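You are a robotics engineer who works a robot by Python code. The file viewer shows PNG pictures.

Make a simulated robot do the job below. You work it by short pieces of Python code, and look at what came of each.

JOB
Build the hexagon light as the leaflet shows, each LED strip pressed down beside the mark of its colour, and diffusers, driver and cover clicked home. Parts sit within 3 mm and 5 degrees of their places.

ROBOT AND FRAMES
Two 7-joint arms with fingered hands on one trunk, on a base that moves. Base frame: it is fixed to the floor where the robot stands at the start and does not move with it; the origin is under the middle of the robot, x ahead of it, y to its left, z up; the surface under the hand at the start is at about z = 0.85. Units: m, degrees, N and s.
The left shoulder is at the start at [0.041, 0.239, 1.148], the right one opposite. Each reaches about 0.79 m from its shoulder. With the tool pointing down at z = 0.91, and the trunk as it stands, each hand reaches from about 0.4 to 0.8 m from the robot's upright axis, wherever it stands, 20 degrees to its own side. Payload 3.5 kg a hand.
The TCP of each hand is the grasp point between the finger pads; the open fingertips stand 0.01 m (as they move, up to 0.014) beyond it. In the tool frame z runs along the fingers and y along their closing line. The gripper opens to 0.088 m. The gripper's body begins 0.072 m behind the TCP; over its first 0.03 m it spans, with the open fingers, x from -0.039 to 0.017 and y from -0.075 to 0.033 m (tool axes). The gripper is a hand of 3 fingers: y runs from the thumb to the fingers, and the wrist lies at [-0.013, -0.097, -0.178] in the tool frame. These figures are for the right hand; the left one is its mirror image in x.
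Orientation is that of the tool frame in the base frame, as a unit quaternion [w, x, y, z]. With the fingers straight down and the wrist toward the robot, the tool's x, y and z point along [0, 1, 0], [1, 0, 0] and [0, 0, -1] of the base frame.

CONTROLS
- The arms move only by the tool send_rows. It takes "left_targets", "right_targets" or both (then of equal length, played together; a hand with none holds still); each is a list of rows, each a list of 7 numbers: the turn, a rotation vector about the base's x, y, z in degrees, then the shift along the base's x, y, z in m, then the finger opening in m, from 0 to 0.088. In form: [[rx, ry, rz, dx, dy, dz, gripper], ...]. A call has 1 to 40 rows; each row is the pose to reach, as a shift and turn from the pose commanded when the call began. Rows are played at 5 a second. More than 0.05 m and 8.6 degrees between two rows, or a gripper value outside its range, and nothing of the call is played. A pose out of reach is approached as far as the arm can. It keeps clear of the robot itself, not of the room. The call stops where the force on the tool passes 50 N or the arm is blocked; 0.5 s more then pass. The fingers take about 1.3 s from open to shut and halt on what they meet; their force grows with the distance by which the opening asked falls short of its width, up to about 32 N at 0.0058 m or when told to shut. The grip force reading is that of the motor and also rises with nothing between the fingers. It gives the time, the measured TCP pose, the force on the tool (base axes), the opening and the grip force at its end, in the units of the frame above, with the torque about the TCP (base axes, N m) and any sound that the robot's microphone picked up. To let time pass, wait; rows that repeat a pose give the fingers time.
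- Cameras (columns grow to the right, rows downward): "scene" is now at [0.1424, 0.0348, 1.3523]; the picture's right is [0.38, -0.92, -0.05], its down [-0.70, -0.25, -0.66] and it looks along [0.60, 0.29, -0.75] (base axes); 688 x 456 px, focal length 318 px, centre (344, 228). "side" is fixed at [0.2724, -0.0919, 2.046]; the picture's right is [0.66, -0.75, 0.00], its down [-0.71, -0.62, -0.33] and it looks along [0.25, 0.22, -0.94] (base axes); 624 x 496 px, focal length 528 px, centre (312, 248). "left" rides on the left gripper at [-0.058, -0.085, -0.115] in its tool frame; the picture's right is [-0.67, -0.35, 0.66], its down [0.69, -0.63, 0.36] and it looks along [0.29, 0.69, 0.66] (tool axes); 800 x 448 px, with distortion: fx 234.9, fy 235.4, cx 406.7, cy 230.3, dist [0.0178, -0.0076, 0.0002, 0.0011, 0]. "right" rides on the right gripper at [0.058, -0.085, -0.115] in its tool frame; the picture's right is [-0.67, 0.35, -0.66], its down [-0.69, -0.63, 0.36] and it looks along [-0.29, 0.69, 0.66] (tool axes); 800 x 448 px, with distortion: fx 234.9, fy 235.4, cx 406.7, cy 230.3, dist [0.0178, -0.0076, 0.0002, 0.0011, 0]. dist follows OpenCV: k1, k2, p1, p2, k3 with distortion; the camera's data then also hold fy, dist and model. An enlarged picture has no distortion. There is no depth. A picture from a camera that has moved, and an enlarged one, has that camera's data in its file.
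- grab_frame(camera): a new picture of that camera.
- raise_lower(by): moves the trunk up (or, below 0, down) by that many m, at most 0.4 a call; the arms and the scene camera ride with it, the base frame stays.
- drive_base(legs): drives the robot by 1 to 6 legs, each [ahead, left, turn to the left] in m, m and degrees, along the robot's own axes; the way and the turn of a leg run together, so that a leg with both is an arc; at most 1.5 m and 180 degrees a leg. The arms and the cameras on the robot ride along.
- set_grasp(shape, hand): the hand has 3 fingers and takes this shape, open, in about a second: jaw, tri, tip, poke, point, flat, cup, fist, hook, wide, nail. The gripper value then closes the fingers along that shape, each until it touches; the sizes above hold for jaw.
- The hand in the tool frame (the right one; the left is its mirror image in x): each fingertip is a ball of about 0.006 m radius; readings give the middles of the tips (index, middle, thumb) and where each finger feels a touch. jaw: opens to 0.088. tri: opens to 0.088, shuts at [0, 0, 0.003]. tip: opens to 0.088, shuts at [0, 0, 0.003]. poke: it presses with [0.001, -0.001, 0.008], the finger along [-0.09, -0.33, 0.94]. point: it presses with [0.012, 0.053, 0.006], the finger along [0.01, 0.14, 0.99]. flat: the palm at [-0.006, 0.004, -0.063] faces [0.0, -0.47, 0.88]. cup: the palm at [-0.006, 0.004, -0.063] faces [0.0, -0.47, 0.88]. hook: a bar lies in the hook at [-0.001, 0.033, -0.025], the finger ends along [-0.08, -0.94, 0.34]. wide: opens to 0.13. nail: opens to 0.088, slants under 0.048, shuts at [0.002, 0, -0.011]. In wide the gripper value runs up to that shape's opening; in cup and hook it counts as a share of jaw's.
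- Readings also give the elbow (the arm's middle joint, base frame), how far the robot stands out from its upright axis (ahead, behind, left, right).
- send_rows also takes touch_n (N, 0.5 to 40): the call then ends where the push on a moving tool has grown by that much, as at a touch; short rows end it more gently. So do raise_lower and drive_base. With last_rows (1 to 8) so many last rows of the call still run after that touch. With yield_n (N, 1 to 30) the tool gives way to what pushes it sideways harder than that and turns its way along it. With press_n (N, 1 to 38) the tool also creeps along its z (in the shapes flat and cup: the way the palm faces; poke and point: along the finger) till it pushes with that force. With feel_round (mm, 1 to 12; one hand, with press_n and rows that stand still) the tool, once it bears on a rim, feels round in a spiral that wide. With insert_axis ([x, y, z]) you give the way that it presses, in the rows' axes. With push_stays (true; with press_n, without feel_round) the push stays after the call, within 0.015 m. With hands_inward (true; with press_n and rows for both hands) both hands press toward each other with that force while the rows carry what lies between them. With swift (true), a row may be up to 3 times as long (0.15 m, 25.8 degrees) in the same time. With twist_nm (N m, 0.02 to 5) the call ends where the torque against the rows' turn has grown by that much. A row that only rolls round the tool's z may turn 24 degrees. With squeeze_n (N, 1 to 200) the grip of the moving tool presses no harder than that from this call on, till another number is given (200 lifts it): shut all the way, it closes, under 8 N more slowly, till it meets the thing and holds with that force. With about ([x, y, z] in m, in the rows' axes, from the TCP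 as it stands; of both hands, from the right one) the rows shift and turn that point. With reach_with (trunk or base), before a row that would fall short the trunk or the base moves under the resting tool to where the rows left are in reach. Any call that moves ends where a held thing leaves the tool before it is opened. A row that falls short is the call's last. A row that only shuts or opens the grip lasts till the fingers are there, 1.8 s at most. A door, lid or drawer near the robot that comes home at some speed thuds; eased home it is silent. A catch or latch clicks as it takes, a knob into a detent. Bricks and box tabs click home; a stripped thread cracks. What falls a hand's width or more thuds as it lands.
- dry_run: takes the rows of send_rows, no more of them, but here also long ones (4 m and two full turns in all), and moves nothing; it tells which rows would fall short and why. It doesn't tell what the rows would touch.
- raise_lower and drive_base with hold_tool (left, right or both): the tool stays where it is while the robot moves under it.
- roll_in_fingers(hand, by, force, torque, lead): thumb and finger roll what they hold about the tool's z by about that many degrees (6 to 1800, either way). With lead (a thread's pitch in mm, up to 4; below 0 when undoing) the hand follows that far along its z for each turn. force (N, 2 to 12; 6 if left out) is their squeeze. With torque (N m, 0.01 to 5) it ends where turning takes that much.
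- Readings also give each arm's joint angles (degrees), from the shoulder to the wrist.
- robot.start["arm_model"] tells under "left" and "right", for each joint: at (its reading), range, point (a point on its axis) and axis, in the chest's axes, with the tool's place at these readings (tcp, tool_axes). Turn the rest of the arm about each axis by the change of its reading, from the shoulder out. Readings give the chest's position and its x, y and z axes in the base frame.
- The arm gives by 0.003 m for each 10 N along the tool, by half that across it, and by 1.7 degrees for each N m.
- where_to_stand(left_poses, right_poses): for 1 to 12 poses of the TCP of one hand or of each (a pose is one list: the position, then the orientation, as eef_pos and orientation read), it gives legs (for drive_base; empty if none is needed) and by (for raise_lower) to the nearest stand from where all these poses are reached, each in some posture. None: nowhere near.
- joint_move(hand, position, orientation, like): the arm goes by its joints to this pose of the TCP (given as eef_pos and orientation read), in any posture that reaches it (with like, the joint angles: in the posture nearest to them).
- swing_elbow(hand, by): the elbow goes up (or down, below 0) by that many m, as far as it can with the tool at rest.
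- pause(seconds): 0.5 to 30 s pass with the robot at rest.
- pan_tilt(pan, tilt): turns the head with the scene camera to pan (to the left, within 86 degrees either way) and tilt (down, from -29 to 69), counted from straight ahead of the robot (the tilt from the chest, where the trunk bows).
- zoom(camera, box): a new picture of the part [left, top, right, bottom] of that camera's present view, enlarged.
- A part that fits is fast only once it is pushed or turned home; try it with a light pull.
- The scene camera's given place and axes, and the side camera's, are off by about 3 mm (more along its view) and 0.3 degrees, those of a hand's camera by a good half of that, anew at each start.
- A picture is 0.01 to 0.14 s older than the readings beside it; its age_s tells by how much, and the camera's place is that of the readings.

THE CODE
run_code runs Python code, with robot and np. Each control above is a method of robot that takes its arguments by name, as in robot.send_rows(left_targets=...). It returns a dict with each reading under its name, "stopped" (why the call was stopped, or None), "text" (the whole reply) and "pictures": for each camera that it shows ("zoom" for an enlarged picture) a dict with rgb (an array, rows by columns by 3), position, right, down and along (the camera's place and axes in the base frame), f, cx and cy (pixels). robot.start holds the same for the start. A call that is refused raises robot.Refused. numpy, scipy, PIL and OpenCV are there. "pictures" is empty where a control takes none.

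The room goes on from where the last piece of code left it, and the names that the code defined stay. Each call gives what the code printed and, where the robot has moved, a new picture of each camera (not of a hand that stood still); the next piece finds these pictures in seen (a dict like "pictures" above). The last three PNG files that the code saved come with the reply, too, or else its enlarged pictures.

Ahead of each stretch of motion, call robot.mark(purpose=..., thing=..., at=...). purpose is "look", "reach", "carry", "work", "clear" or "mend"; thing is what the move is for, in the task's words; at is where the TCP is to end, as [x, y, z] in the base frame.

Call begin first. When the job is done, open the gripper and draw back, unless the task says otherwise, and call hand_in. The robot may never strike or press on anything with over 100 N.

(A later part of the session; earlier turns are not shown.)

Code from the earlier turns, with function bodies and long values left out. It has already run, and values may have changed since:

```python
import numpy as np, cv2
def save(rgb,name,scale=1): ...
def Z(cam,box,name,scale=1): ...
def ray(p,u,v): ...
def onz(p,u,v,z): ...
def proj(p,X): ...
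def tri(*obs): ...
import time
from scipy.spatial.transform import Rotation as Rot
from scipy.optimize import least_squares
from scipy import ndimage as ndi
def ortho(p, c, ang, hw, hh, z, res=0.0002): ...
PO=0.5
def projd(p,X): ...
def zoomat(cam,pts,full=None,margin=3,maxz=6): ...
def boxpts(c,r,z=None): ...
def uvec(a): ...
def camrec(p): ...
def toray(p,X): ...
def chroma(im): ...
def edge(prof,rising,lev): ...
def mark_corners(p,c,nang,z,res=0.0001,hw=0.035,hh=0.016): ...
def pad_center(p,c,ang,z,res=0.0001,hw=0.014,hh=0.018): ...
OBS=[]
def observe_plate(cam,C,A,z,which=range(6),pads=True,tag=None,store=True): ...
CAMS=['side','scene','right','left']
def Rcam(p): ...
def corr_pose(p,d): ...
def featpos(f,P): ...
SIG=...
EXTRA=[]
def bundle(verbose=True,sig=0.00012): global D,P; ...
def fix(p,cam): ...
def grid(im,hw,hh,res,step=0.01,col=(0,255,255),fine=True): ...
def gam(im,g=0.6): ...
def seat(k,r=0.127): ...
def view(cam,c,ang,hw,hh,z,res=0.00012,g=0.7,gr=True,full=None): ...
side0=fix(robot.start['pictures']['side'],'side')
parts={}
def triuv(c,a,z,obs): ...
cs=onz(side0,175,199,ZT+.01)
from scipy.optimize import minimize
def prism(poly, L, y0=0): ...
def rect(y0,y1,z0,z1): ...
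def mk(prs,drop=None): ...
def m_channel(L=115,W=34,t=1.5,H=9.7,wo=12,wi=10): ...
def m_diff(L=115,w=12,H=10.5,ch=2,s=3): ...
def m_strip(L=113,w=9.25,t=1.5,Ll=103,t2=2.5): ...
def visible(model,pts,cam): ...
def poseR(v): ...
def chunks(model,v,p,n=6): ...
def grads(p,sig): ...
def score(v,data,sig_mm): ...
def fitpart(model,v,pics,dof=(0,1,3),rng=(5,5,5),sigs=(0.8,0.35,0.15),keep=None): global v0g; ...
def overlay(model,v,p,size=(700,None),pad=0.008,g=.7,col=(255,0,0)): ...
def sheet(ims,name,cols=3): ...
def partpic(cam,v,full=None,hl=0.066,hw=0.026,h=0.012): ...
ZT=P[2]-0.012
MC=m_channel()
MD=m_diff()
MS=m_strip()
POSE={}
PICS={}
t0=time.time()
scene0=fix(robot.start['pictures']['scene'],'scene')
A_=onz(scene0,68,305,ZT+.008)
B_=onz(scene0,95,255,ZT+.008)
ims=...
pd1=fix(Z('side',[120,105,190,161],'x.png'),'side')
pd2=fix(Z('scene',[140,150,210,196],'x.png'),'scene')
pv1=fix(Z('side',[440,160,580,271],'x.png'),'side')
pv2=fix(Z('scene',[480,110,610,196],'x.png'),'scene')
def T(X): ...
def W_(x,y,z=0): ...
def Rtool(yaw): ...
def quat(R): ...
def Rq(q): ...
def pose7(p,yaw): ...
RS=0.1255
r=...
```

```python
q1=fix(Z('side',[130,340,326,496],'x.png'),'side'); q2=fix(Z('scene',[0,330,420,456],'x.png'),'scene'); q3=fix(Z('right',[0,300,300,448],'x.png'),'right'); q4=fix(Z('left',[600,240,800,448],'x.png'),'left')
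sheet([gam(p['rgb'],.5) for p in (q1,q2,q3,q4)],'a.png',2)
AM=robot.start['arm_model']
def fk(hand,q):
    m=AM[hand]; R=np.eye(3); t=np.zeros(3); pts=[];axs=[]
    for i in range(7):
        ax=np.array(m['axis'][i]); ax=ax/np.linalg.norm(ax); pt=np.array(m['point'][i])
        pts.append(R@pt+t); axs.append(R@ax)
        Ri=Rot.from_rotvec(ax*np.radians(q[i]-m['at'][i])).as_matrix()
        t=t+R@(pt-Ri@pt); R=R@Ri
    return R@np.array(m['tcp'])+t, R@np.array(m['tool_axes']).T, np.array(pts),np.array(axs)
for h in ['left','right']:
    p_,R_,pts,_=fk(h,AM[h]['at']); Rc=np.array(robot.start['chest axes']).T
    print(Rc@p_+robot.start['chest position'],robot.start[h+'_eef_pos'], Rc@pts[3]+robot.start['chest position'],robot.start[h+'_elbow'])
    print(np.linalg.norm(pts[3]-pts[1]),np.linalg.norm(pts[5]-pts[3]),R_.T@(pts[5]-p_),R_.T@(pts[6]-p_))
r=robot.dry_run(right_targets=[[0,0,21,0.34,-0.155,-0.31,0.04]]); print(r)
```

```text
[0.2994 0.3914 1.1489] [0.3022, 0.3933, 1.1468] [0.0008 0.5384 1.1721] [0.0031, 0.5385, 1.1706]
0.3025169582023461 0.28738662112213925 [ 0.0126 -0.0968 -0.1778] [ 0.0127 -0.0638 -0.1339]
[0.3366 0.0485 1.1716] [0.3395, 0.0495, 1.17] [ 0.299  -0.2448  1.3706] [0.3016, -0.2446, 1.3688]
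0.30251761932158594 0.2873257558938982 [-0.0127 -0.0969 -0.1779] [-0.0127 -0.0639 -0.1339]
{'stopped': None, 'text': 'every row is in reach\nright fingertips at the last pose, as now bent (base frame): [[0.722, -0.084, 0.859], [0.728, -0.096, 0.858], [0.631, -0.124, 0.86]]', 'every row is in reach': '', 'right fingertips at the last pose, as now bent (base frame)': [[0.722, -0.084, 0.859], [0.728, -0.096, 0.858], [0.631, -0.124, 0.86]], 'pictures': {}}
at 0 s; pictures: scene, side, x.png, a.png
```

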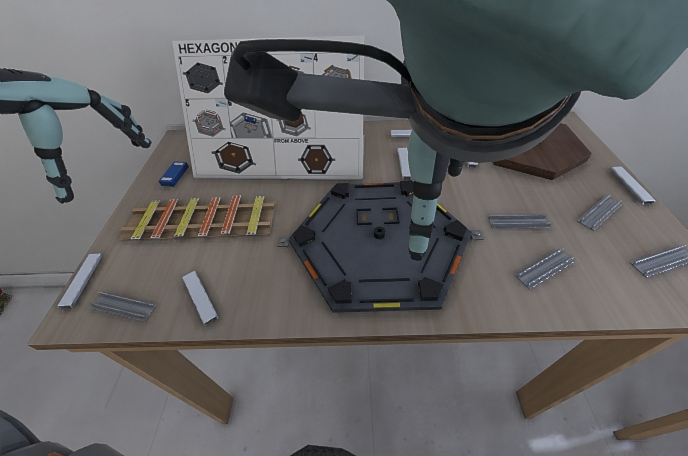

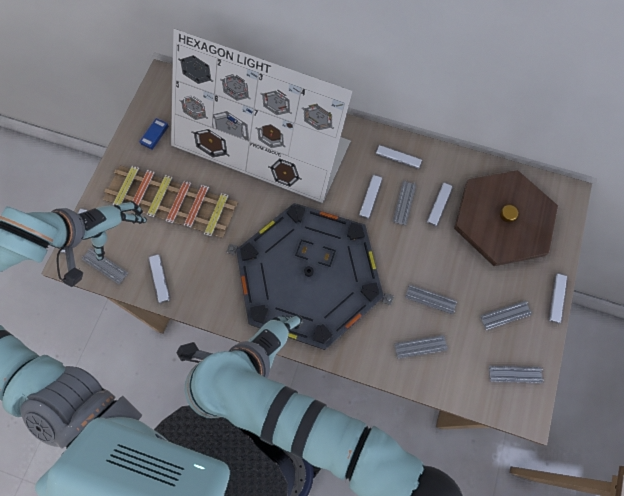

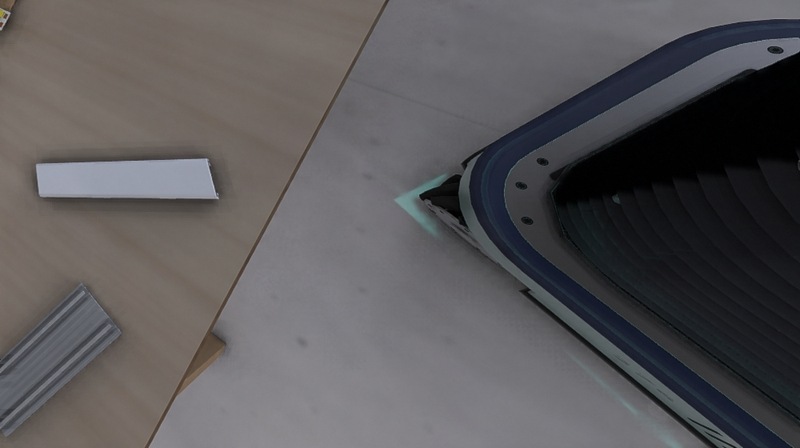

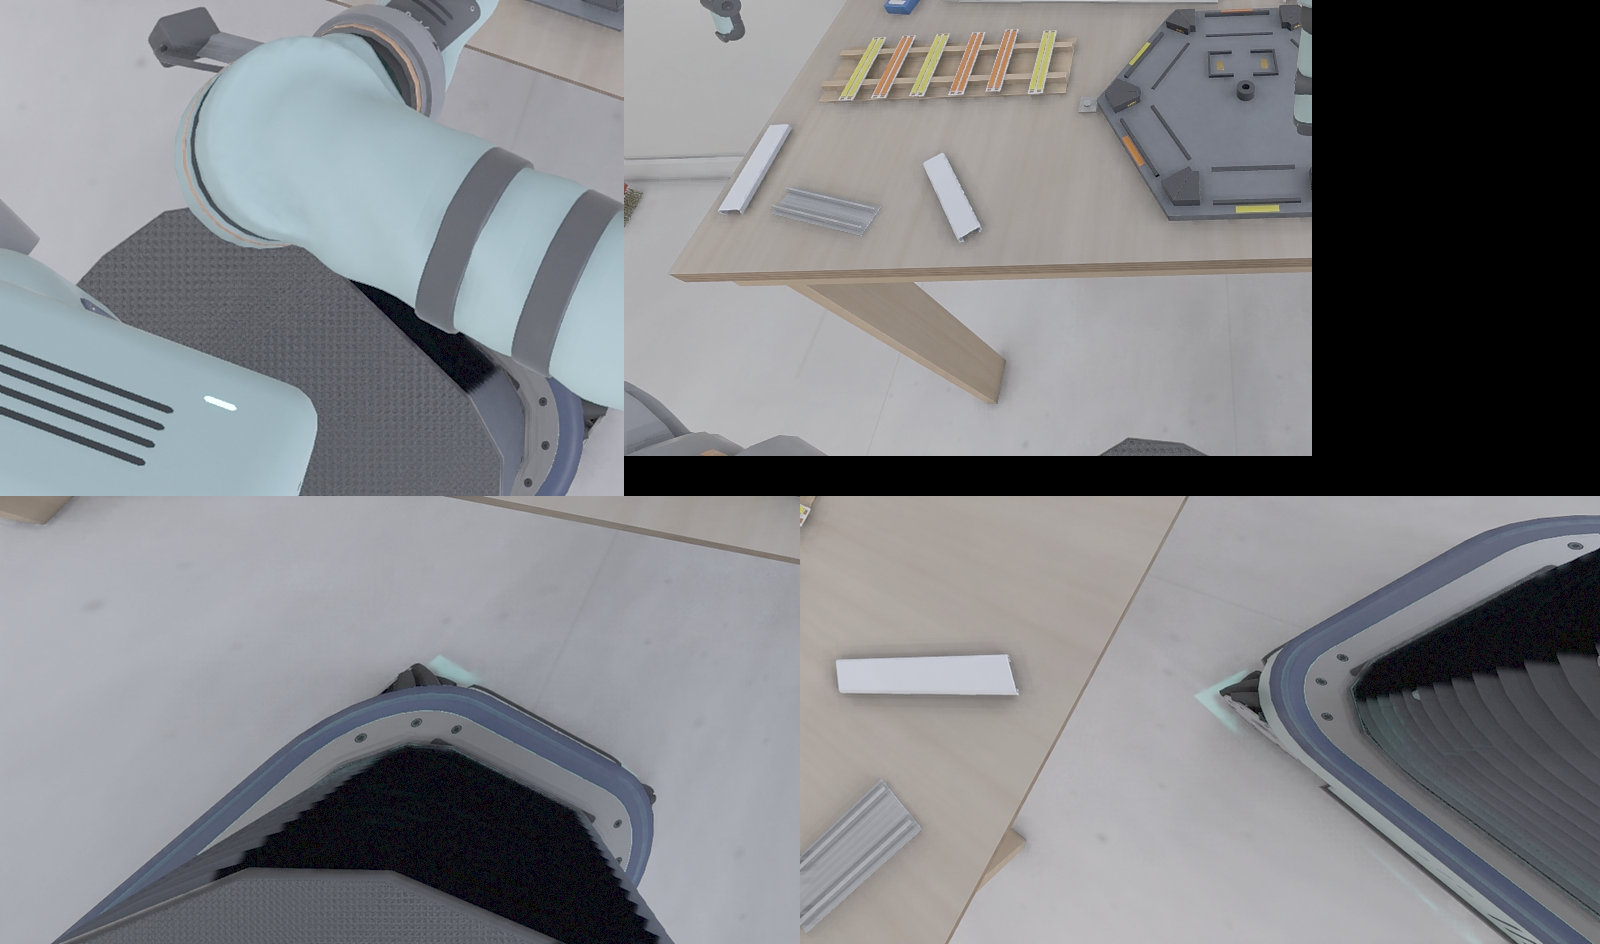

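```python
print(tri((q2,1128-624,438),(q3,248,868-496)))
print(tri((q2,1190-624,443),(q3,393,870-496)))
print(tri((q1,163,212),(q2,1128-624,438)))
print(tri((q1,163,212),(q3,248,868-496)))
for z in (.8,.85,.9): print(z,[onz(q1,*q,z)[:2] for q in [(78,287),(113,240),(163,212),(315,250),(470,395),(503,460)]])
print('wheel',tri((q3,415,663-496),(q4,1222-800,692-496)), onz(q3,437,655-496,0),onz(q4,1195-800,695-496,0), onz(q3,655,795-496,0.05))
for q in [(228,424),(234,396),(526,420),(516,392),(618,437)]: print('leg',T(onz(scene0,*q,0)))
print(tri((side0,163,333),(scene0,228,424)))
```

```text
(array([0.173 , 0.121 , 0.8811]), [np.float64(0.0004027654866831938), np.float64(0.0004027654866831377)])
(array([0.1865, 0.0791, 0.8786]), [np.float64(0.0023162649457601314), np.float64(0.00231626494576015)])
(array([0.161 , 0.0919, 1.1133]), [np.float64(0.012031017527821907), np.float64(0.012031017527821873)])
(array([0.1649, 0.128 , 0.9504]), [np.float64(0.023460755366136107), np.float64(0.023460755366136038)])
0.8 [array([0.0508, 0.178 ]), array([0.0887, 0.1825]), array([0.1253, 0.1695]), array([0.1781, 0.07  ]), array([ 0.18  , -0.0767]), array([ 0.1645, -0.1213])]
0.85 [array([0.0597, 0.1673]), array([0.0962, 0.1715]), array([0.1313, 0.159 ]), array([0.1819, 0.0635]), array([ 0.1838, -0.0773]), array([ 0.1689, -0.12  ])]
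0.9 [array([0.0687, 0.1565]), array([0.1036, 0.1605]), array([0.1373, 0.1486]), array([0.1858, 0.0571]), array([ 0.1876, -0.0779]), array([ 0.1733, -0.1188])]
wheel (array([0.2165, 0.189 , 0.0685]), [np.float64(0.000646513107618914), np.float64(0.0006465131076189406)]) [0.2329 0.1817 0.    ] [0.2287 0.2108 0.    ] [ 0.2121 -0.1935  0.05  ]
leg [-0.1715  0.5441 -0.8473]
leg [-0.0767  0.5427 -0.8473]
leg [-0.1756 -0.5459 -0.8473]
leg [-0.083  -0.5436 -0.8473]
leg [-0.2315 -0.8386 -0.8473]
(array([ 0.1733,  0.6024, -0.0447]), [np.float64(1.4710548017403234e-05), np.float64(1.4710548017506613e-05)])
at 0 s; pictures: none, as the robot has not moved
```

```python
def rodr(ax,a):
    K=np.array([[0,-ax[2],ax[1]],[ax[2],0,-ax[0]],[-ax[1],ax[0],0]]); return np.eye(3)+np.sin(a)*K+(1-np.cos(a))*K@K
AMN={h:dict(ax=np.array(AM[h]['axis'])/np.linalg.norm(AM[h]['axis'],axis=1)[:,None],pt=np.array(AM[h]['point']),at=np.array(AM[h]['at']),rg=np.array(AM[h]['range']),tcp=np.array(AM[h]['tcp']),ta=np.array(AM[h]['tool_axes']).T) for h in AM}
def fk(hand,q):
    m=AMN[hand]; R=np.eye(3); t=np.zeros(3); pts=np.zeros((7,3));axs=np.zeros((7,3))
    for i in range(7):
        pt=m['pt'][i]; pts[i]=R@pt+t; axs[i]=R@m['ax'][i]; Ri=rodr(m['ax'][i],np.radians(q[i]-m['at'][i])); t=t+R@(pt-Ri@pt); R=R@Ri
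    return R@m['tcp']+t, R@m['ta'], pts,axs
def ik(hand,p,R,q0,it=60,ns=0.15):
    m=AMN[hand]; q=np.array(q0,float); lo,hi=m['rg'].T
    for i in range(it):
        pp,RR,pts,axs=fk(hand,q); E=R@RR.T; ang=np.arccos(np.clip((np.trace(E)-1)/2,-1,1)); w=np.array([E[2,1]-E[1,2],E[0,2]-E[2,0],E[1,0]-E[0,1]])/2; w*=ang/max(np.sin(ang),1e-6) if ang>1e-5 else 1
        e=np.r_[p-pp,0.25*w]; J=np.vstack([np.cross(axs,pp-pts).T,0.25*axs.T])
        n=np.linalg.norm(e); 
        if n>0.08: e*=0.08/n
        Jp=J.T@np.linalg.inv(J@J.T+1e-4*np.eye(6)); g=-(np.exp(-(hi-q)/20)-np.exp(-(q-lo)/20))
        dq=Jp@e+(np.eye(7)-Jp@J)@g*(ns if i<it-10 else 0)
        q=np.clip(q+np.degrees(dq),lo,hi)
    return q,n,np.minimum(q-lo,hi-q).min()
Rc0=np.array(robot.start['chest axes']).T; pc0=np.array(robot.start['chest position'])+[0.0013,0,0]
def chest_at(X,Y,th,dz=0):
    b=W_(X,Y); Rz=Rot.from_euler('z',th+P[3],degrees=True).as_matrix()
    return np.array([b[0],b[1],dz])+Rz@pc0, Rz@Rc0
SEED={'left':[[0,40,0,80,0,-60,0],AM['left']['at'],[60,30,0,70,100,-100,60],[90,30,-50,90,-90,100,-60]],'right':[[0,40,0,80,0,60,0],AM['right']['at'],[60,30,0,70,-100,100,-60],[-33,85,82,132,-134,108,-68]]}
def reach(hand,stand,p,yaw,seeds=None):
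    t,Rc=chest_at(*stand); best=None
    for s in (seeds or SEED[hand]):
        q,n,mg=ik(hand,Rc.T@(p-t),Rc.T@Rtool(yaw),s)
        if n<0.001 and (best is None or mg>best[0]): best=(mg,q,(Rc@fk(hand,q)[2][3]+t))
    return best
def wdist(hand,stand,p,yaw):
    t,Rc=chest_at(*stand); sh=t+Rc@AMN[hand]['pt'][1]; w=p+Rtool(yaw)@[0.0127*(1 if hand=='left' else -1),-0.097,-0.178]; return np.linalg.norm(w-sh)
def yaws(a,lo=-120,hi=120): return [y for y in (a+90+180*j for j in range(-4,3)) if lo<=y-P[3]<=hi]
def report(hand,stand,names):
    for n in names:
        if isinstance(n,int): p=seat(n,RS)+[0,0,.012]; a=P[3]+60*n-90
        else: p=POSE[n][:3]+[0,0,.012]; a=POSE[n][3]
        out=[]
        for y in yaws(a,-125,125):
            b=reach(hand,stand,p,y); out.append(f"yaw_t {y-P[3]:.0f} d={wdist(hand,stand,p,y):.3f} "+('--' if b is None else f"mg {b[0]:.0f} q {b[1].round().astype(int).tolist()} elb z {b[2][2]:.2f}"))
        print(hand,n,' | '.join(out))
S0=(-0.5565,0.072,-P[3])
report('right',S0,['c1','c2','c3','c4',2,3,4,5]); report('left',S0,['c6',0,1,2,3])
S1=(-0.45,-0.1,20); print(S1)
report('right',S1,['c1','c2','c3','c4','c5','d1','d2','d3','d4',0,1,2,3,4,5])
```

```text
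right c1 yaw_t -2 d=0.548 mg 48 q [67, 25, -39, 57, 64, -70, 32] elb z 1.03
right c2 yaw_t 28 d=0.476 mg 58 q [73, 56, -74, 86, 100, -46, 4] elb z 1.11
right c3 yaw_t 36 d=0.680 --
right c4 yaw_t 17 d=0.581 mg 37 q [85, 52, -107, 39, -36, 50, 104] elb z 1.14
right 2 yaw_t -60 d=0.592 -- | yaw_t 120 d=0.623 --
right 3 yaw_t -0 d=0.409 mg 26 q [50, 3, -49, 103, 49, -118, 86] elb z 0.93
right 4 yaw_t -120 d=0.588 mg 15 q [103, -8, -111, 26, -121, 128, -78] elb z 1.13 | yaw_t 60 d=0.497 mg 49 q [83, 35, -78, 78, 115, -54, -16] elb z 1.11
right 5 yaw_t -60 d=0.612 -- | yaw_t 120 d=0.714 --
left c6 yaw_t -14 d=0.321 mg 19 q [-29, 32, 49, 125, 88, -89, 15] elb z 0.95
left 0 yaw_t -0 d=0.534 mg 53 q [60, 30, -35, 73, 51, -99, 89] elb z 1.01
left 1 yaw_t -120 d=0.564 mg 38 q [55, 41, -18, 60, 126, -121, -41] elb z 1.02 | yaw_t 60 d=0.504 mg 33 q [101, 47, -113, 84, -131, 100, -69] elb z 1.20
left 2 yaw_t -60 d=0.348 mg 21 q [20, 43, -8, 123, 81, -98, 30] elb z 0.93 | yaw_t 120 d=0.486 mg 43 q [96, 49, -104, 90, -110, 118, -22] elb z 1.18
left 3 yaw_t -0 d=0.347 mg 15 q [115, 36, -121, 125, -149, 85, -59] elb z 1.26
(-0.45, -0.1, 20)
right c1 yaw_t -2 d=0.275 mg 8 q [3, 36, 4, 136, 57, -118, 80] elb z 0.90
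right c2 yaw_t 28 d=0.206 --
right c3 yaw_t 36 d=0.395 mg 25 q [-13, 122, -35, 109, -130, -17, -123] elb z 1.28
right c4 yaw_t 17 d=0.324 mg 17 q [-41, 36, 47, 127, 91, -77, 7] elb z 0.99
right c5 yaw_t -88 d=0.597 mg 9 q [88, 8, 95, 11, -78, -110, 144] elb z 1.10 | yaw_t 92 d=0.587 mg 31 q [80, 48, -89, 33, -57, 78, 71] elb z 1.11
right d1 yaw_t -91 d=0.627 -- | yaw_t 89 d=0.581 mg 37 q [87, 42, -100, 39, -46, 64, 85] elb z 1.13
right d2 yaw_t -96 d=0.606 -- | yaw_t 84 d=0.596 mg 19 q [77, 50, -85, 21, -59, 84, 66] elb z 1.10
right d3 yaw_t -3 d=0.613 --
right d4 yaw_t -88 d=0.472 mg 34 q [55, 11, 77, 88, -34, -96, 63] elb z 0.95 | yaw_t 92 d=0.598 mg 21 q [58, 79, -100, 23, -47, 113, 14] elb z 1.11
right 0 yaw_t -0 d=0.452 mg 26 q [45, 3, -16, 91, 29, -121, 84] elb z 0.92
right 1 yaw_t -120 d=0.649 -- | yaw_t 60 d=0.470 mg 47 q [63, 24, -48, 87, 66, -81, 45] elb z 1.00
right 2 yaw_t -60 d=0.527 mg 22 q [111, -1, -107, 66, -118, 118, -56] elb z 1.18 | yaw_t 120 d=0.459 mg 42 q [66, 25, -55, 90, -122, 81, 123] elb z 1.01
right 3 yaw_t -0 d=0.317 mg 17 q [122, 15, -115, 127, -141, 91, -45] elb z 1.27
right 4 yaw_t -120 d=0.411 mg 39 q [95, 42, -97, 105, -107, 116, 0] elb z 1.17 | yaw_t 60 d=0.257 mg 4 q [28, 55, -35, 140, 68, -89, 56] elb z 0.98
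right 5 yaw_t -60 d=0.423 mg 34 q [105, 41, -112, 101, -130, 107, -53] elb z 1.22 | yaw_t 120 d=0.457 mg 52 q [79, 65, -84, 92, -70, 63, 88] elb z 1.15
at 0 s; pictures: none, as the robot has not moved
```

```python
POSE['drv']=np.r_[W_(0.2305,0.5),P[3]-9.2,0,0]; POSE['cov']=np.r_[W_(0.287,-0.411,0.02),P[3]+30,0,0]
def tgt(n,yt):
    if isinstance(n,int): return seat(n,RS)+[0,0,.012],P[3]+yt
    if n=='hub': return W_(0,0,.05),P[3]+yt
    if n=='dseat': return W_(0.05,0,.025),P[3]+yt
    return POSE[n][:3]+[0,0,.012],P[3]+yt
def colx(th):
    pts=np.array([(.187,.08),(.173,.121),(.135,.155),(.1,.165),(0,.165)]); pts=np.vstack([pts,pts*[1,-1]]); a=np.radians(th); return (pts[:,0]*np.cos(a)-pts[:,1]*np.sin(a)).max()
def search(items,top=6,clear=0.03):
    out=[]
    for th in range(-50,51,5):
        Xm=-0.203-clear-colx(th)
        for X in np.arange(Xm,-0.62,-0.02):
            for Y in np.arange(-0.4,0.45,0.02):
                t,Rc=chest_at(X,Y,th); ds=[]
                for hand,n,yts in items:
                    sh=t+Rc@AMN[hand]['pt'][1]
                    ds.append(max(min((0.595-d)*2,d-0.2) for d in [np.linalg.norm(WR[(hand,n,y)]-sh) for y in yts]))
                out.append((min(ds),round(X,3),round(Y,2),th,items[int(np.argmin(ds))][:2]))
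    out.sort(key=lambda o:-o[0]); return out[:top]
class _W(dict):
    def __missing__(s,k):
        p,y=tgt(k[1],k[2]); s[k]=p+Rtool(y)@[0.0127*(1 if k[0]=='left' else -1),-0.097,-0.178]; return s[k]
WR=_W()
R_='right';L_='left'
A1=[(R_,'c3',[36]),(R_,'c4',[17]),(R_,'c5',[92,-88]),(R_,0,[0]),(R_,1,[60]),(R_,5,[-60,120])]
B1=[(L_,'s1',[-90]),(L_,'s6',[-90]),(L_,0,[0]),(L_,1,[-120]),(L_,2,[-60]),(L_,3,[0]),(L_,4,[-120]),(L_,5,[-60]),(L_,'d5',[-54]),(L_,'d6',[-88])]
C1=[(R_,'d1',[89,-91]),(R_,'d2',[84,-96]),(R_,'d3',[-3]),(R_,'d4',[92,-88]),(R_,'cov',[0,30]),(R_,0,[0]),(R_,4,[60]),(R_,3,[0]),(R_,5,[-60,120]),(R_,'hub',[0,30,60])]
for nm,it in [('A',A1),('B',B1),('B+drv',B1+[(L_,'drv',[-99]),(L_,'dseat',[0])]),('C',C1)]:
    print(nm); [print('  ',o) for o in search(it)]
```

```text
A
   (np.float64(0.15697189421948327), np.float64(-0.443), np.float64(-0.08), 40, ('right', 0))
   (np.float64(0.15525933933430225), np.float64(-0.459), np.float64(-0.12), 50, ('right', 0))
   (np.float64(0.15266136369542582), np.float64(-0.461), np.float64(-0.08), 45, ('right', 0))
   (np.float64(0.15215488810635552), np.float64(-0.459), np.float64(-0.14), 50, ('right', 'c4'))
   (np.float64(0.15173636958987036), np.float64(-0.443), np.float64(-0.1), 40, ('right', 'c5'))
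   (np.float64(0.15141759404513028), np.float64(-0.441), np.float64(-0.12), 45, ('right', 'c4'))
B
   (np.float64(0.06849424355616196), np.float64(-0.564), np.float64(0.14), -35, ('left', 's1'))
   (np.float64(0.0675644345848263), np.float64(-0.431), np.float64(0.02), -10, ('left', 's1'))
   (np.float64(0.06731272405299443), np.float64(-0.543), np.float64(0.12), -30, ('left', 'd5'))
   (np.float64(0.06717968269416069), np.float64(-0.471), np.float64(0.08), -10, ('left', 'd5'))
   (np.float64(0.0671272775045556), np.float64(-0.474), np.float64(0.06), -15, ('left', 'd5'))
   (np.float64(0.06632046467162511), np.float64(-0.44), np.float64(0.08), 0, ('left', 's1'))
B+drv
   (np.float64(-0.011829884124178625), np.float64(-0.441), np.float64(0.14), -45, ('left', 'drv'))
   (np.float64(-0.013707869671841372), np.float64(-0.437), np.float64(0.24), -20, ('left', 'd5'))
   (np.float64(-0.013837462428156977), np.float64(-0.503), np.float64(0.3), -40, ('left', 'drv'))
   (np.float64(-0.015950123960879498), np.float64(-0.484), np.float64(0.28), -35, ('left', 'd5'))
   (np.float64(-0.01648009626548269), np.float64(-0.463), np.float64(0.28), -30, ('left', 'd5'))
   (np.float64(-0.017066481233559305), np.float64(-0.519), np.float64(0.34), -50, ('left', 'd5'))
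C
   (np.float64(0.04798283067079967), np.float64(-0.439), np.float64(-0.3), 50, ('right', 'd3'))
   (np.float64(0.04716438616844276), np.float64(-0.441), np.float64(-0.26), 45, ('right', 'd3'))
   (np.float64(0.04408564025932887), np.float64(-0.439), np.float64(-0.28), 50, ('right', 4))
   (np.float64(0.04163721012005425), np.float64(-0.443), np.float64(-0.22), 40, ('right', 4))
   (np.float64(0.040922566842340885), np.float64(-0.459), np.float64(-0.26), 50, ('right', 4))
   (np.float64(0.03555364226128033), np.float64(-0.444), np.float64(-0.18), 35, ('right', 'd3'))
at 0 s; pictures: none, as the robot has not moved
```

```python
from scipy.spatial.transform import Slerp
from scipy.interpolate import BSpline
ST=dict(robot.start); GRIP={'left':0.088,'right':0.088}
def upd(r):
    for k,v in r.items():
        if k!='pictures': ST[k]=v
    return r
def cur(h): return np.array(ST[h+'_eef_pos'],float),Rq(ST[h+'_orientation'])
def yawof(R): return np.degrees(np.arctan2(R[1,1],R[0,1]))
def rv(R): return np.degrees(Rot.from_matrix(R).as_rotvec())
def path(h,wps,vmax=0.04,wmax=7.0,acc=3,start=None,g0=None):
    """wps: control points (pos,R,grip) of a quadratic B-spline from the present pose; R may be a yaw or None"""
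    p0,R0=start or cur(h); g=GRIP[h] if g0 is None else g0
    ctrl=[np.r_[0,0,0,0,0,0,g]]; Rp=R0; acc_yaw=0
    for p,R,gg in wps:
        R=Rp if R is None else (Rtool(R) if np.isscalar(R) else R); g=g if gg is None else gg
        w=rv(R@R0.T); wp=ctrl[-1][:3]
        if np.linalg.norm(w)>1:
            alt=w-360*w/np.linalg.norm(w)
            if np.linalg.norm(alt-wp)<np.linalg.norm(w-wp): w=alt
        ctrl.append(np.r_[w,np.array(p)-p0,g]); Rp=R
    ctrl=np.array(ctrl); n=len(ctrl); k=min(2,n-1)
    kn=np.r_[[0]*k,np.linspace(0,1,n-k+1),[1]*k]; d=BSpline(kn,ctrl,k)(np.linspace(0,1,600))
    dd=np.diff(d,axis=0); ds=np.maximum.reduce([np.linalg.norm(dd[:,:3],axis=1)/wmax,np.linalg.norm(dd[:,3:6],axis=1)/vmax,abs(dd[:,6])/0.02])+1e-9
    s=np.r_[0,np.cumsum(ds)]; S=s[-1]
    return d,s
def sample(d,s,N=None,acc=3):
    S=s[-1]
    if N is None: N=int(np.ceil(S+acc)) if S>acc else max(2,int(np.ceil(2*np.sqrt(S*acc))))
    t=np.linspace(0,N,2001); a=min(acc,N/2); vel=np.minimum(1,np.minimum(t,N-t)/a); x=np.cumsum(vel); x=x/x[-1]*S
    si=np.interp(np.arange(1,N+1),t,x); si[-1]=S
    return np.stack([np.interp(si,s,d[:,j]) for j in range(7)],1)
def rows_for(moves,**kw):
    ps={h:path(h,w,**kw) for h,w in moves.items()}; N=max(len(sample(*p)) for p in ps.values())
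    return {h:sample(*p,N=N) for h,p in ps.items()}
def show(r,hs):
    for h in hs:
        p,R=cur(h); tl=rv(R@Rtool(yawof(R)).T)
        print(f"{h}: t={ST['time_s']} p={p} yaw={yawof(R):.2f} tilt={tl[:2].round(2)} F={ST[h+'_wrist_force']} T={ST[h+'_torque']} w={ST[h+'_width']} f={ST[h+'_finger_force']} q={ST[h+'_joint angles']} elb={ST[h+'_elbow']}")
    ex={k:v for k,v in r.items() if k not in robot.start and k not in('pictures',)}
    if r.get('stopped') or ex: print('  stopped:',r.get('stopped'),ex)
def send(rows,quiet=False,**kw):
    a={h+'_targets':[[float(x) for x in row[:6]]+[float(np.clip(row[6],0,0.088))] for row in rr] for h,rr in rows.items()}
    r=upd(robot.send_rows(**a,**kw))
    for h,rr in rows.items(): GRIP[h]=float(rr[-1][6])
    if not quiet: show(r,rows.keys())
    return r
def dry(rows): 
    r=robot.dry_run(**{h+'_targets':[[float(x) for x in row] for row in rr] for h,rr in rows.items()}); return r['text']
def go(moves,vmax=0.04,wmax=7.0,check=True,**kw):
    rows=rows_for(moves,vmax=vmax,wmax=wmax)
    if check:
        t=dry(rows)
        if 'every row is in reach' not in t: raise RuntimeError(t)
    return send(rows,**kw)
def mark(purpose,thing,at): robot.mark(purpose=purpose,thing=thing,at=[float(x) for x in at])
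UP=np.array([0,0,1.])
def gyaw(n,near): 
    a=(POSE[n][3] if isinstance(n,str) else P[3]+60*n-90)+90; return a+180*round((near+P[3]-a)/180)
hR=np.r_[POSE['c2'][:2],ZT+0.05]; hL=np.r_[POSE['c6'][:2],ZT+0.05]
mv={'right':[(hR+UP*0.1,gyaw('c2',28),0.05),(hR,None,None)],'left':[(hL+UP*0.1,gyaw('c6',-14),0.05),(hL,None,None)]}
rows=rows_for(mv); print(rows['right']); print(dry(rows))
```

```text
[[-0.0007 -0.002   0.9232  0.0043 -0.0037 -0.0032  0.0873]
 [-0.0029 -0.0081  3.6729  0.0173 -0.0148 -0.0126  0.0852]
 [-0.0065 -0.0181  8.2259  0.0388 -0.0332 -0.0287  0.0818]
 [-0.0107 -0.03   13.6332  0.0642 -0.055  -0.0485  0.0778]
 [-0.0149 -0.0417 18.9761  0.0894 -0.0766 -0.069   0.0738]
 [-0.019  -0.0532 24.238   0.1142 -0.0978 -0.0902  0.0698]
 [-0.0231 -0.0646 29.3944  0.1385 -0.1186 -0.1124  0.066 ]
 [-0.027  -0.0756 34.4076  0.1621 -0.1388 -0.1359  0.0622]
 [-0.0308 -0.0861 39.2142  0.1848 -0.1582 -0.1609  0.0586]
 [-0.0343 -0.096  43.697   0.2059 -0.1763 -0.1882  0.0553]
 [-0.0374 -0.1046 47.6047  0.2243 -0.1921 -0.2186  0.0523]
 [-0.0393 -0.1098 49.9815  0.2355 -0.2017 -0.2474  0.0506]
 [-0.0398 -0.1113 50.6767  0.2388 -0.2045 -0.2663  0.05  ]
 [-0.0399 -0.1114 50.7281  0.239  -0.2047 -0.2727  0.05  ]]
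right hand would fall short: row 11, 12, 13, 14 (row 11: joint 7 at its end (1 is at the shoulder); short by 0.033 m and 3.0 degrees; another posture of the arm reaches the last pose; with reach_with the robot looks for a place from which the rows are in reach)
left fingertips at the last pose, as now bent (base frame): [[0.284, 0.528, 0.897], [0.283, 0.542, 0.896], [0.185, 0.519, 0.898]]
right fingertips at the last pose, as now bent (base frame): [[0.604, -0.114, 0.896], [0.616, -0.123, 0.895], [0.545, -0.194, 0.897]]
at 0 s; pictures: scene, side
```

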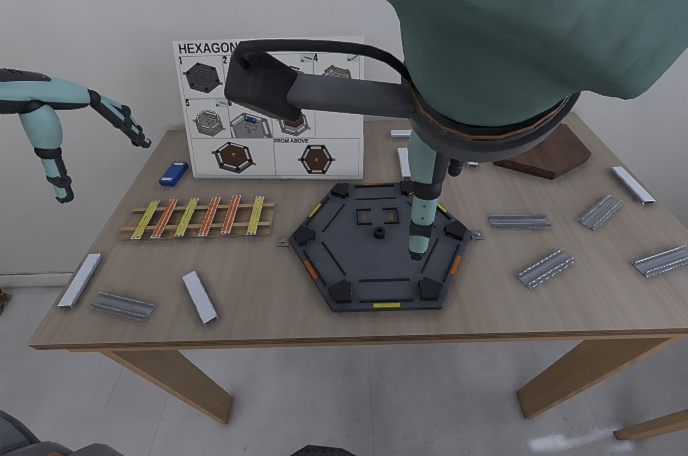

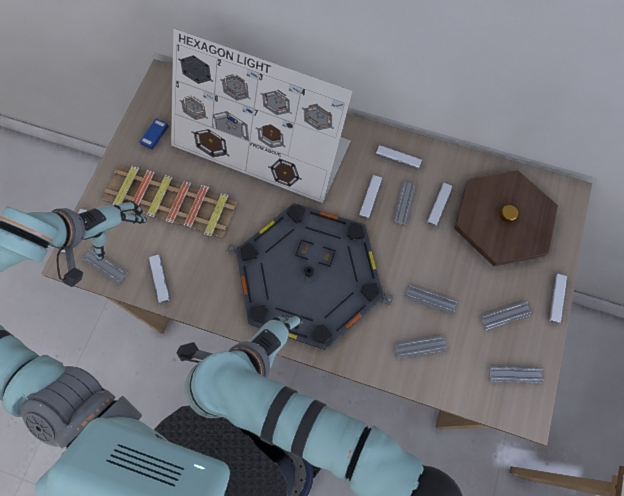

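```python
rng=np.random.default_rng(0)
def manifold(hand,stand,p,R,n=24):
    t,Rc=chest_at(*stand); m=AMN[hand]; sols=[]
    for i in range(n):
        s=rng.uniform([-30,0,-110,40,-150,-120,-150],[130,100,80,120,150,120,150])
        q,e,mg=ik(hand,Rc.T@(p-t),Rc.T@R,s,it=50,ns=0.05)
        if e<0.001: sols.append((mg,q,Rc@fk(hand,q)[2][3]+t))
    return sols
def rep2(hand,stand,items,zmin=0.96):
    for n,yt in items:
        p,y=tgt(n,yt); so=[s for s in manifold(hand,stand,p,Rtool(y)) if s[2][2]>zmin]; out=[]
        for sg in (-1,1):
            b=[s for s in so if s[1][5]*sg>0]
            if b: b=max(b,key=lambda s:s[0]); out.append(f"mg{b[0]:3.0f} {b[1].round().astype(int).tolist()} z{b[2][2]:.2f}")
            else: out.append('--')
        print(hand,n,yt,f'd={wdist(hand,stand,p,y):.2f}',' | '.join(out))
rep2('right',S0,[('c2',28),(4,60),('c1',-2),(3,0)])
SA=(-0.46,-0.1,35)
rep2('right',SA,[('c3',36),(1,60),('c4',17),(0,0),('c5',92),(5,120),('c5',-88),(5,-60)])
SC=(-0.445,-0.22,40)
rep2('right',SC,[('d1',89),('d1',-91),('d2',84),('d3',-3),('d4',92),('d4',-88),('cov',30),(0,0),(1,60),(2,120),(3,0),(4,60),(5,120),(5,-60),('hub',30)])
SB=(-0.5,0.11,-20)
rep2('left',SB,[('s1',-90),('s6',-90),(0,0),(1,-120),(2,-60),(3,0),(4,-120),(4,60),(5,-60),('d5',-54),('d6',-88)])
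```

```text
right c2 28 d=0.48 mg 58 [73, 56, -74, 86, 100, -46, 4] z1.11 | mg 26 [53, 44, -38, 85, -131, 73, 146] z1.01
right 4 60 d=0.50 mg 54 [78, 33, -70, 78, 110, -60, -13] z1.08 | mg 30 [62, 22, -41, 78, -134, 86, 122] z1.00
right c1 -2 d=0.55 mg 56 [83, 35, -81, 58, 84, -48, 41] z1.11 | mg 15 [98, 33, -112, 58, -92, 30, -157] z1.16
right 3 0 d=0.41 mg 40 [86, 21, -84, 104, 67, -92, 113] z1.10 | mg 21 [119, 15, -115, 104, -143, 57, -80] z1.25
right c3 36 d=0.40 mg 25 [-41, 46, 49, 109, 105, -73, -11] z1.03 | mg 16 [66, 131, -124, 109, 22, 21, 55] z1.27
right 1 60 d=0.42 mg 42 [48, 39, -35, 102, 66, -88, 52] z0.98 | mg 21 [76, 57, -78, 103, -143, 58, -144] z1.12
right c4 17 d=0.35 mg 18 [6, 129, -105, 125, -71, -60, -154] z1.31 | mg 19 [-5, 128, -97, 125, 78, 64, -7] z1.31
right 0 0 d=0.40 mg 37 [54, 54, -50, 107, 71, -116, 128] z1.04 | mg  9 [43, 43, -32, 107, 155, 126, -149] z0.98
right c5 92 d=0.55 mg 51 [40, 53, 0, 56, 113, -105, -38] z1.01 | mg 55 [72, 76, -91, 57, -45, 65, 75] z1.15
right 5 120 d=0.42 mg 38 [23, 54, -3, 102, 126, -110, -25] z0.98 | mg 42 [26, 69, -19, 102, -103, 89, 92] z1.04
right c5 -88 d=0.55 mg 32 [63, 9, 50, 57, -19, -130, 132] z0.99 | mg 39 [89, 57, -108, 57, -125, 109, -74] z1.16
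right 5 -60 d=0.37 mg 26 [76, 66, -82, 115, 122, -138, -145] z1.14 | mg 26 [98, 64, -110, 115, -138, 112, -50] z1.21
right d1 89 d=0.54 mg 61 [49, 46, -16, 63, 101, -86, -21] z1.01 | mg 57 [68, 64, -70, 64, -76, 55, 115] z1.11
right d1 -91 d=0.61 -- | --
right d2 84 d=0.53 mg 56 [34, 46, 17, 64, 100, -108, -26] z0.98 | mg 63 [52, 81, -60, 65, -65, 60, 98] z1.12
right d3 -3 d=0.58 mg 41 [81, 52, -90, 43, 85, -59, 83] z1.12 | mg 38 [81, 52, -91, 43, -126, 59, -128] z1.12
right d4 92 d=0.52 mg 26 [-15, 54, 51, 74, 138, -131, -42] z1.00 | mg 42 [-21, 59, 46, 74, -122, 120, 49] z1.02
right d4 -88 d=0.40 mg 32 [77, 16, 115, 110, -61, -65, 36] z1.04 | mg 31 [63, 116, -102, 110, -133, 83, -58] z1.25
right cov 30 d=0.48 mg 61 [-2, 76, 11, 83, 93, -60, 16] z1.07 | mg 40 [60, 22, 90, 85, 124, 119, 69] z0.99
right 0 0 d=0.45 mg 38 [62, 42, -53, 93, 72, -121, 134] z1.04 | mg 21 [100, 47, -109, 93, -143, 83, -85] z1.20
right 1 60 d=0.47 mg 58 [67, 38, -57, 86, 66, -75, 63] z1.05 | mg 26 [87, 44, -88, 87, -138, 55, -136] z1.14
right 2 120 d=0.47 mg 56 [67, 34, -57, 88, 99, -70, -3] z1.04 | mg 27 [81, 40, -78, 88, -99, 51, 145] z1.11
right 3 0 d=0.36 mg  1 [162, -21, -146, 114, 132, -21, 151] z1.31 | mg 28 [119, 19, -115, 116, -131, 93, -46] z1.26
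right 4 60 d=0.24 mg  0 [28, 55, -37, 144, 61, -102, 82] z0.98 | --
right 5 120 d=0.42 mg 41 [47, 71, -45, 102, 123, -69, -31] z1.08 | mg 42 [37, 60, -27, 102, -111, 85, 107] z1.02
right 5 -60 d=0.42 mg 27 [85, 52, -88, 102, 129, -137, -140] z1.14 | mg 30 [97, 51, -104, 102, -134, 119, -50] z1.19
right hub 30 d=0.35 mg 25 [53, 39, -47, 119, 72, -128, 121] z0.99 | mg 12 [108, 50, -112, 120, -152, 78, -84] z1.24
left s1 -90 d=0.54 mg 29 [20, 61, 20, 62, 135, -132, -42] z1.01 | mg 59 [25, 88, -33, 62, -73, 93, 52] z1.13
left s6 -90 d=0.47 mg 42 [31, 63, -15, 91, 122, -90, -28] z1.02 | mg 52 [44, 78, -44, 92, -85, 68, 102] z1.10
left 0 0 d=0.52 mg 58 [77, 35, -69, 79, 68, -94, 112] z1.08 | mg 13 [90, 37, -90, 79, -151, 82, -110] z1.14
left 1 -120 d=0.53 mg 42 [51, 37, -21, 75, 122, -117, -32] z0.99 | mg 68 [69, 55, -64, 76, -87, 82, 81] z1.09
left 2 -60 d=0.32 mg 13 [114, 63, -134, 131, 24, -34, 108] z1.27 | mg 13 [50, 68, -56, 131, -151, 67, -159] z1.07
left 3 0 d=0.36 -- | mg 11 [108, 26, -107, 121, -153, 102, -67] z1.21
left 4 -120 d=0.52 mg 49 [74, 26, -62, 77, 114, -74, -23] z1.05 | mg 54 [91, 31, -89, 77, -74, 52, 115] z1.14
left 4 60 d=0.58 mg 19 [94, -1, -83, 53, 127, -145, -151] z1.11 | mg 22 [102, -1, -96, 53, -141, 130, -74] z1.14
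left 5 -60 d=0.54 mg 55 [89, 32, -87, 73, 85, -46, 42] z1.13 | mg 17 [113, 23, -130, 72, -73, 13, -155] z1.23
left d5 -54 d=0.25 mg  5 [-48, 87, 22, 139, 72, -34, 16] z1.16 | mg  4 [-59, 95, 28, 138, -130, 24, -168] z1.20
left d6 -88 d=0.48 mg 20 [-17, 57, 42, 84, 144, -130, -45] z1.01 | mg 42 [-24, 65, 35, 83, -110, 114, 48] z1.05
at 0 s; pictures: none, as the robot has not moved
```

```python
def chest(): return np.array(ST['chest position']),np.array(ST['chest axes']).T
tR=np.r_[POSE['c2'][:2],ZT+0.10]; yR=gyaw('c2',28); t,Rc=chest()
q1_,e,mg=ik('right',Rc.T@(tR-t),Rc.T@Rtool(yR),[73,56,-74,86,100,-46,4],ns=0.02); print(q1_,e,mg)
q0_=np.array(ST['right_joint angles'])
for s in np.linspace(0,1,9):
    p_,R__,pts,_=fk('right',q0_+(q1_-q0_)*s); print((Rc@p_+t).round(2),(Rc@R__[:,2]).round(2),(Rc@(p_+R__@[.058,-.085,-.115])+t).round(2))
mark('reach','channel',np.r_[POSE['c2'][:2],ZT+0.012])
r=upd(robot.joint_move(hand='right',position=[float(x) for x in tR],orientation=[float(x) for x in quat(Rtool(yR))],like=[float(x) for x in q1_])); show(r,['right']); print(r['text'])
```

```text
[ 80.5483  60.8945 -70.7323  90.2714 107.843  -55.9661   9.0202] 3.3086749752706093e-16 53.728565181630344
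[0.34 0.05 1.17] [-0.  0. -1.] [0.25 0.11 1.29]
[0.3  0.08 1.15] [-0.46  0.28 -0.85] [0.28 0.1  1.3 ]
[0.27 0.11 1.18] [-0.68  0.61 -0.39] [0.34 0.09 1.32]
[0.31 0.14 1.25] [-0.47  0.86  0.16] [0.42 0.06 1.31]
[0.41 0.14 1.29] [0.11 0.88 0.47] [0.49 0.01 1.27]
[0.54 0.08 1.27] [0.72 0.63 0.3 ] [ 0.53 -0.05  1.2 ]
[ 0.63 -0.    1.17] [ 0.93  0.27 -0.23] [ 0.53 -0.11  1.13]
[ 0.64 -0.09  1.05] [ 0.62  0.02 -0.78] [ 0.51 -0.15  1.08]
[ 0.58 -0.16  0.95] [-0.  0. -1.] [ 0.48 -0.18  1.06]
right: t=4.4 p=[ 0.5799 -0.156   0.9466] yaw=50.38 tilt=[ 0.22 -0.08] F=[0.6, 0.1, -0.5] T=[-0.01, 0.0, -0.02] w=0.0875 f=0.1 q=[80.2, 61.5, -69.9, 91.5, 106.9, -56.3, 10.3] elb=[0.3068, -0.4295, 1.151]
time_s: 4.4
left_eef_pos: [0.3023, 0.3931, 1.147]
left_orientation: [0.0, 0.708, 0.706, -0.001]
left_wrist_force: [-1.0, 0.8, 0.9]
left_torque: [0.01, 0.0, 0.0]
left_width: 0.0879
left_finger_force: 0.1
left_shape: jaw
left_fingertips: [[-0.005, 0.0494, 0.0022], [0.0088, 0.0496, 0.0031], [0.0003, -0.0505, 0.001]]
left_joint angles: [-33.6, 85.7, 82.8, 131.9, 135.0, -109.0, 68.3]
left_elbow: [0.0026, 0.5369, 1.1693]
right_eef_pos: [0.5799, -0.156, 0.9466]
right_orientation: [0.0, 0.339, 0.941, 0.002]
right_wrist_force: [0.6, 0.1, -0.5]
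right_torque: [-0.01, 0.0, -0.02]
right_width: 0.0875
right_finger_force: 0.1
right_shape: jaw
right_fingertips: [[0.0053, 0.0485, 0.0023], [-0.0093, 0.0497, 0.003], [0.0007, -0.0499, 0.0016]]
right_joint angles: [80.2, 61.5, -69.9, 91.5, 106.9, -56.3, 10.3]
right_elbow: [0.3068, -0.4295, 1.151]
trunk travel left (down, up): [-0.225, 0.23]
robot x, y, heading: [-0.0013, 0.0001, -0.0]
stands out: [0.632, 0.23, 0.609, 0.493]
chest position: [0.0144, 0.0021, 1.1467]
chest axes: [[0.9897, -0.0001, -0.1434], [0.0, 1.0, -0.0007], [0.1434, 0.0007, 0.9897]]
head pan, tilt: [22.6, 40.8]
at 4 s; pictures: scene, right, side
```

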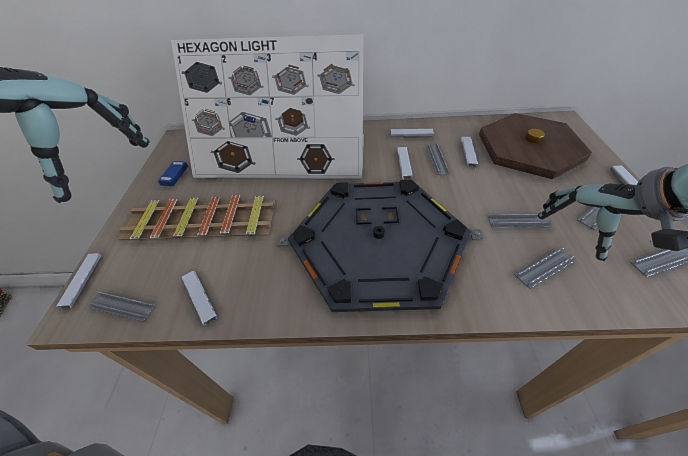

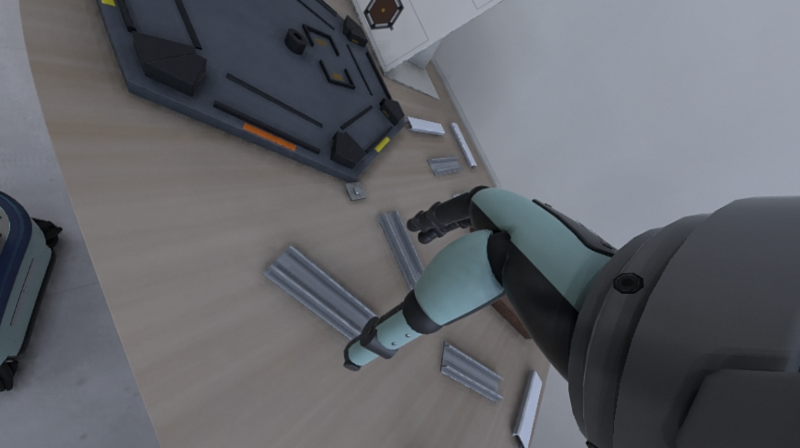

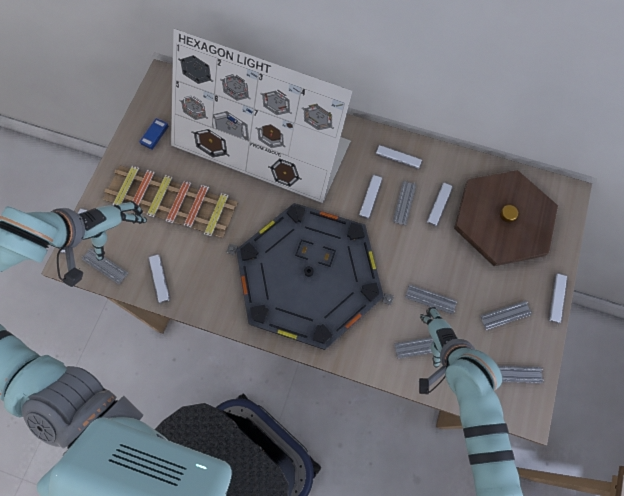

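```python
def bundle(verbose=True,sig=0.00010,sp=0.0002,sr=0.04):
    global P,D,BS
    grp=sorted({(o['cam'],o['tag']) for o in OBS if o['cam']!='side'}); gi={g:i for i,g in enumerate(grp)}
    G={}
    for o in OBS: G.setdefault((o['cam'],o['tag']),[]).append(o)
    def res(x):
        P=x[:8]; r=[]; D={c:x[8+6*i:14+6*i] for i,c in enumerate(CAMS)}
        for g,os_ in G.items():
            d=D[g[0]]+(x[32+6*gi[g]:38+6*gi[g]] if g in gi else 0); t,R=corr_pose(os_[0]['pose'],d)
            X=(np.array([featpos(o['feat'],P) for o in os_])-t)@R; ry=np.array([o['ray'] for o in os_])
            r.append(((X[:,:2]/X[:,2:]-ry)*X[:,2:]/sig).ravel())
        for c in CAMS: r.append(D[c]/SIG[c])
        r.append((x[32:].reshape(-1,6)/np.r_[[sp]*3,[np.radians(sr)]*3]).ravel())
        for e in EXTRA: r.append(np.atleast_1d(e(P,D)))
        return np.concatenate(r)
    x0=np.r_[P,np.concatenate([D[c] for c in CAMS]),np.zeros(6*len(grp))]
    s=least_squares(res,x0,x_scale=np.r_[[.001]*3,.1,[.001]*(len(x0)-4)],loss='soft_l1',f_scale=2)
    sd=np.sqrt(np.diag(np.linalg.inv(s.jac.T@s.jac)))
    P=s.x[:8]; D={c:s.x[8+6*i:14+6*i] for i,c in enumerate(CAMS)}; BS={g:s.x[32+6*i:38+6*i] for g,i in gi.items()}
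    if verbose:
        print('P',P.round(5).tolist(),'sd',sd[:8])
        for i,c in enumerate(CAMS): print(c,(D[c][:3]*1000).round(2),np.degrees(D[c][3:]).round(3),'sd',(sd[8+6*i:11+6*i]*1000).round(2))
        print('rms mm',np.sqrt(np.mean(s.fun[:2*len(OBS)]**2))*sig*1000)
        if verbose>1:
            for g,d in BS.items(): print(g,len(G[g]),(d[:3]*1000).round(2),np.degrees(d[3:]).round(3))
    return s
def addobs(cams,tag,which=range(6),pads=True,name=None):
    al=[]
    for cam in cams:
        new,ims=observe_plate(cam,P[:3],P[3],P[2],which=which,pads=pads,tag=tag,store=False); ok=[]
        for o in new:
            t,R=corr_pose(o['pose'],D[cam]); X=R.T@(featpos(o['feat'],P)-t); e=(X[:2]/X[2]-o['ray'])*X[2]*1000; o['e']=e
        print(cam,[(o['feat'],o['e'].round(1).tolist()) for o in new]); OBS.extend(new)
        if ims: al.append(np.vstack(ims))
    if name and al: sheet(al,name,4)
addobs(['right','scene','side'],'h1',name='a.png')
s=bundle(2)
Z('scene',[170,50,370,182],'b.png',1.9)
```

```text
right [(('m', 4, -1), [-1.2, 2.5]), (('m', 4, 1), [-1.6, 2.2]), (('m', 5, -1), [-0.9, 2.5]), (('m', 5, 1), [-0.9, 2.4]), (('p', 0, -1), [-1.2, 1.7]), (('p', 0, 1), [-1.0, 1.9])]
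scene [(('m', 0, -1), [-0.1, 0.0]), (('m', 0, 1), [-0.0, 0.0]), (('m', 1, -1), [0.0, -0.0]), (('m', 1, 1), [-0.0, 0.0]), (('m', 2, -1), [-0.1, -0.0]), (('m', 2, 1), [-0.0, 0.0]), (('m', 3, -1), [0.0, -0.0]), (('m', 3, 1), [-0.0, -0.0]), (('m', 4, -1), [0.0, -0.0]), (('m', 4, 1), [0.0, -0.0]), (('m', 5, -1), [-0.0, -0.1]), (('m', 5, 1), [-0.1, -0.1]), (('p', 0, -1), [0.0, -0.1]), (('p', 0, 1), [0.0, -0.0])]
side [(('m', 0, -1), [-0.1, -0.0]), (('m', 0, 1), [-0.0, 0.0]), (('m', 1, -1), [0.0, -0.0]), (('m', 1, 1), [-0.0, 0.1]), (('m', 2, -1), [0.0, -0.0]), (('m', 2, 1), [-0.0, 0.0]), (('m', 3, -1), [0.1, -0.0]), (('m', 3, 1), [0.1, -0.0]), (('m', 4, -1), [0.1, -0.0]), (('m', 4, 1), [0.1, 0.0]), (('m', 5, -1), [0.0, -0.0]), (('m', 5, 1), [-0.0, -0.1]), (('p', 0, -1), [0.0, 0.0]), (('p', 0, 1), [-0.0, 0.1])]
P [0.53879, 0.15105, 0.86124, 22.8734, 0.15658, 0.02213, 0.02803, 0.05003] sd [0.0005 0.0005 0.0015 0.0931 0.0002 0.     0.0001 0.0001]
side [-0.79 -2.99  0.45] [ 0.13   0.007 -0.171] sd [1.27 1.17 2.2 ]
scene [-3.76 -0.32  4.53] [-0.339  0.259 -0.277] sd [0.95 1.04 1.47]
right [-1.02 -0.58 -1.06] [0.269 0.08  0.055] sd [1.09 0.84 1.21]
left [ 0.37  1.27 -4.7 ] [-0.04  -0.234  0.057] sd [1.07 0.89 1.31]
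rms mm 0.04206166658016653
('left', 'start') 14 [ 0.01  0.02 -0.02] [-0.002 -0.011  0.003]
('right', 'h1') 6 [ 0.    0.02 -0.06] [ 0.01  -0.027  0.016]
('right', 'start') 14 [-0.02 -0.03  0.06] [ 0.002  0.032 -0.013]
('scene', 'h1') 14 [-0.   -0.01 -0.01] [-0.003  0.001 -0.008]
('scene', 'start') 12 [-0.01  0.01  0.02] [-0.002  0.004  0.003]
at 4 s; pictures: a.png, b.png
```

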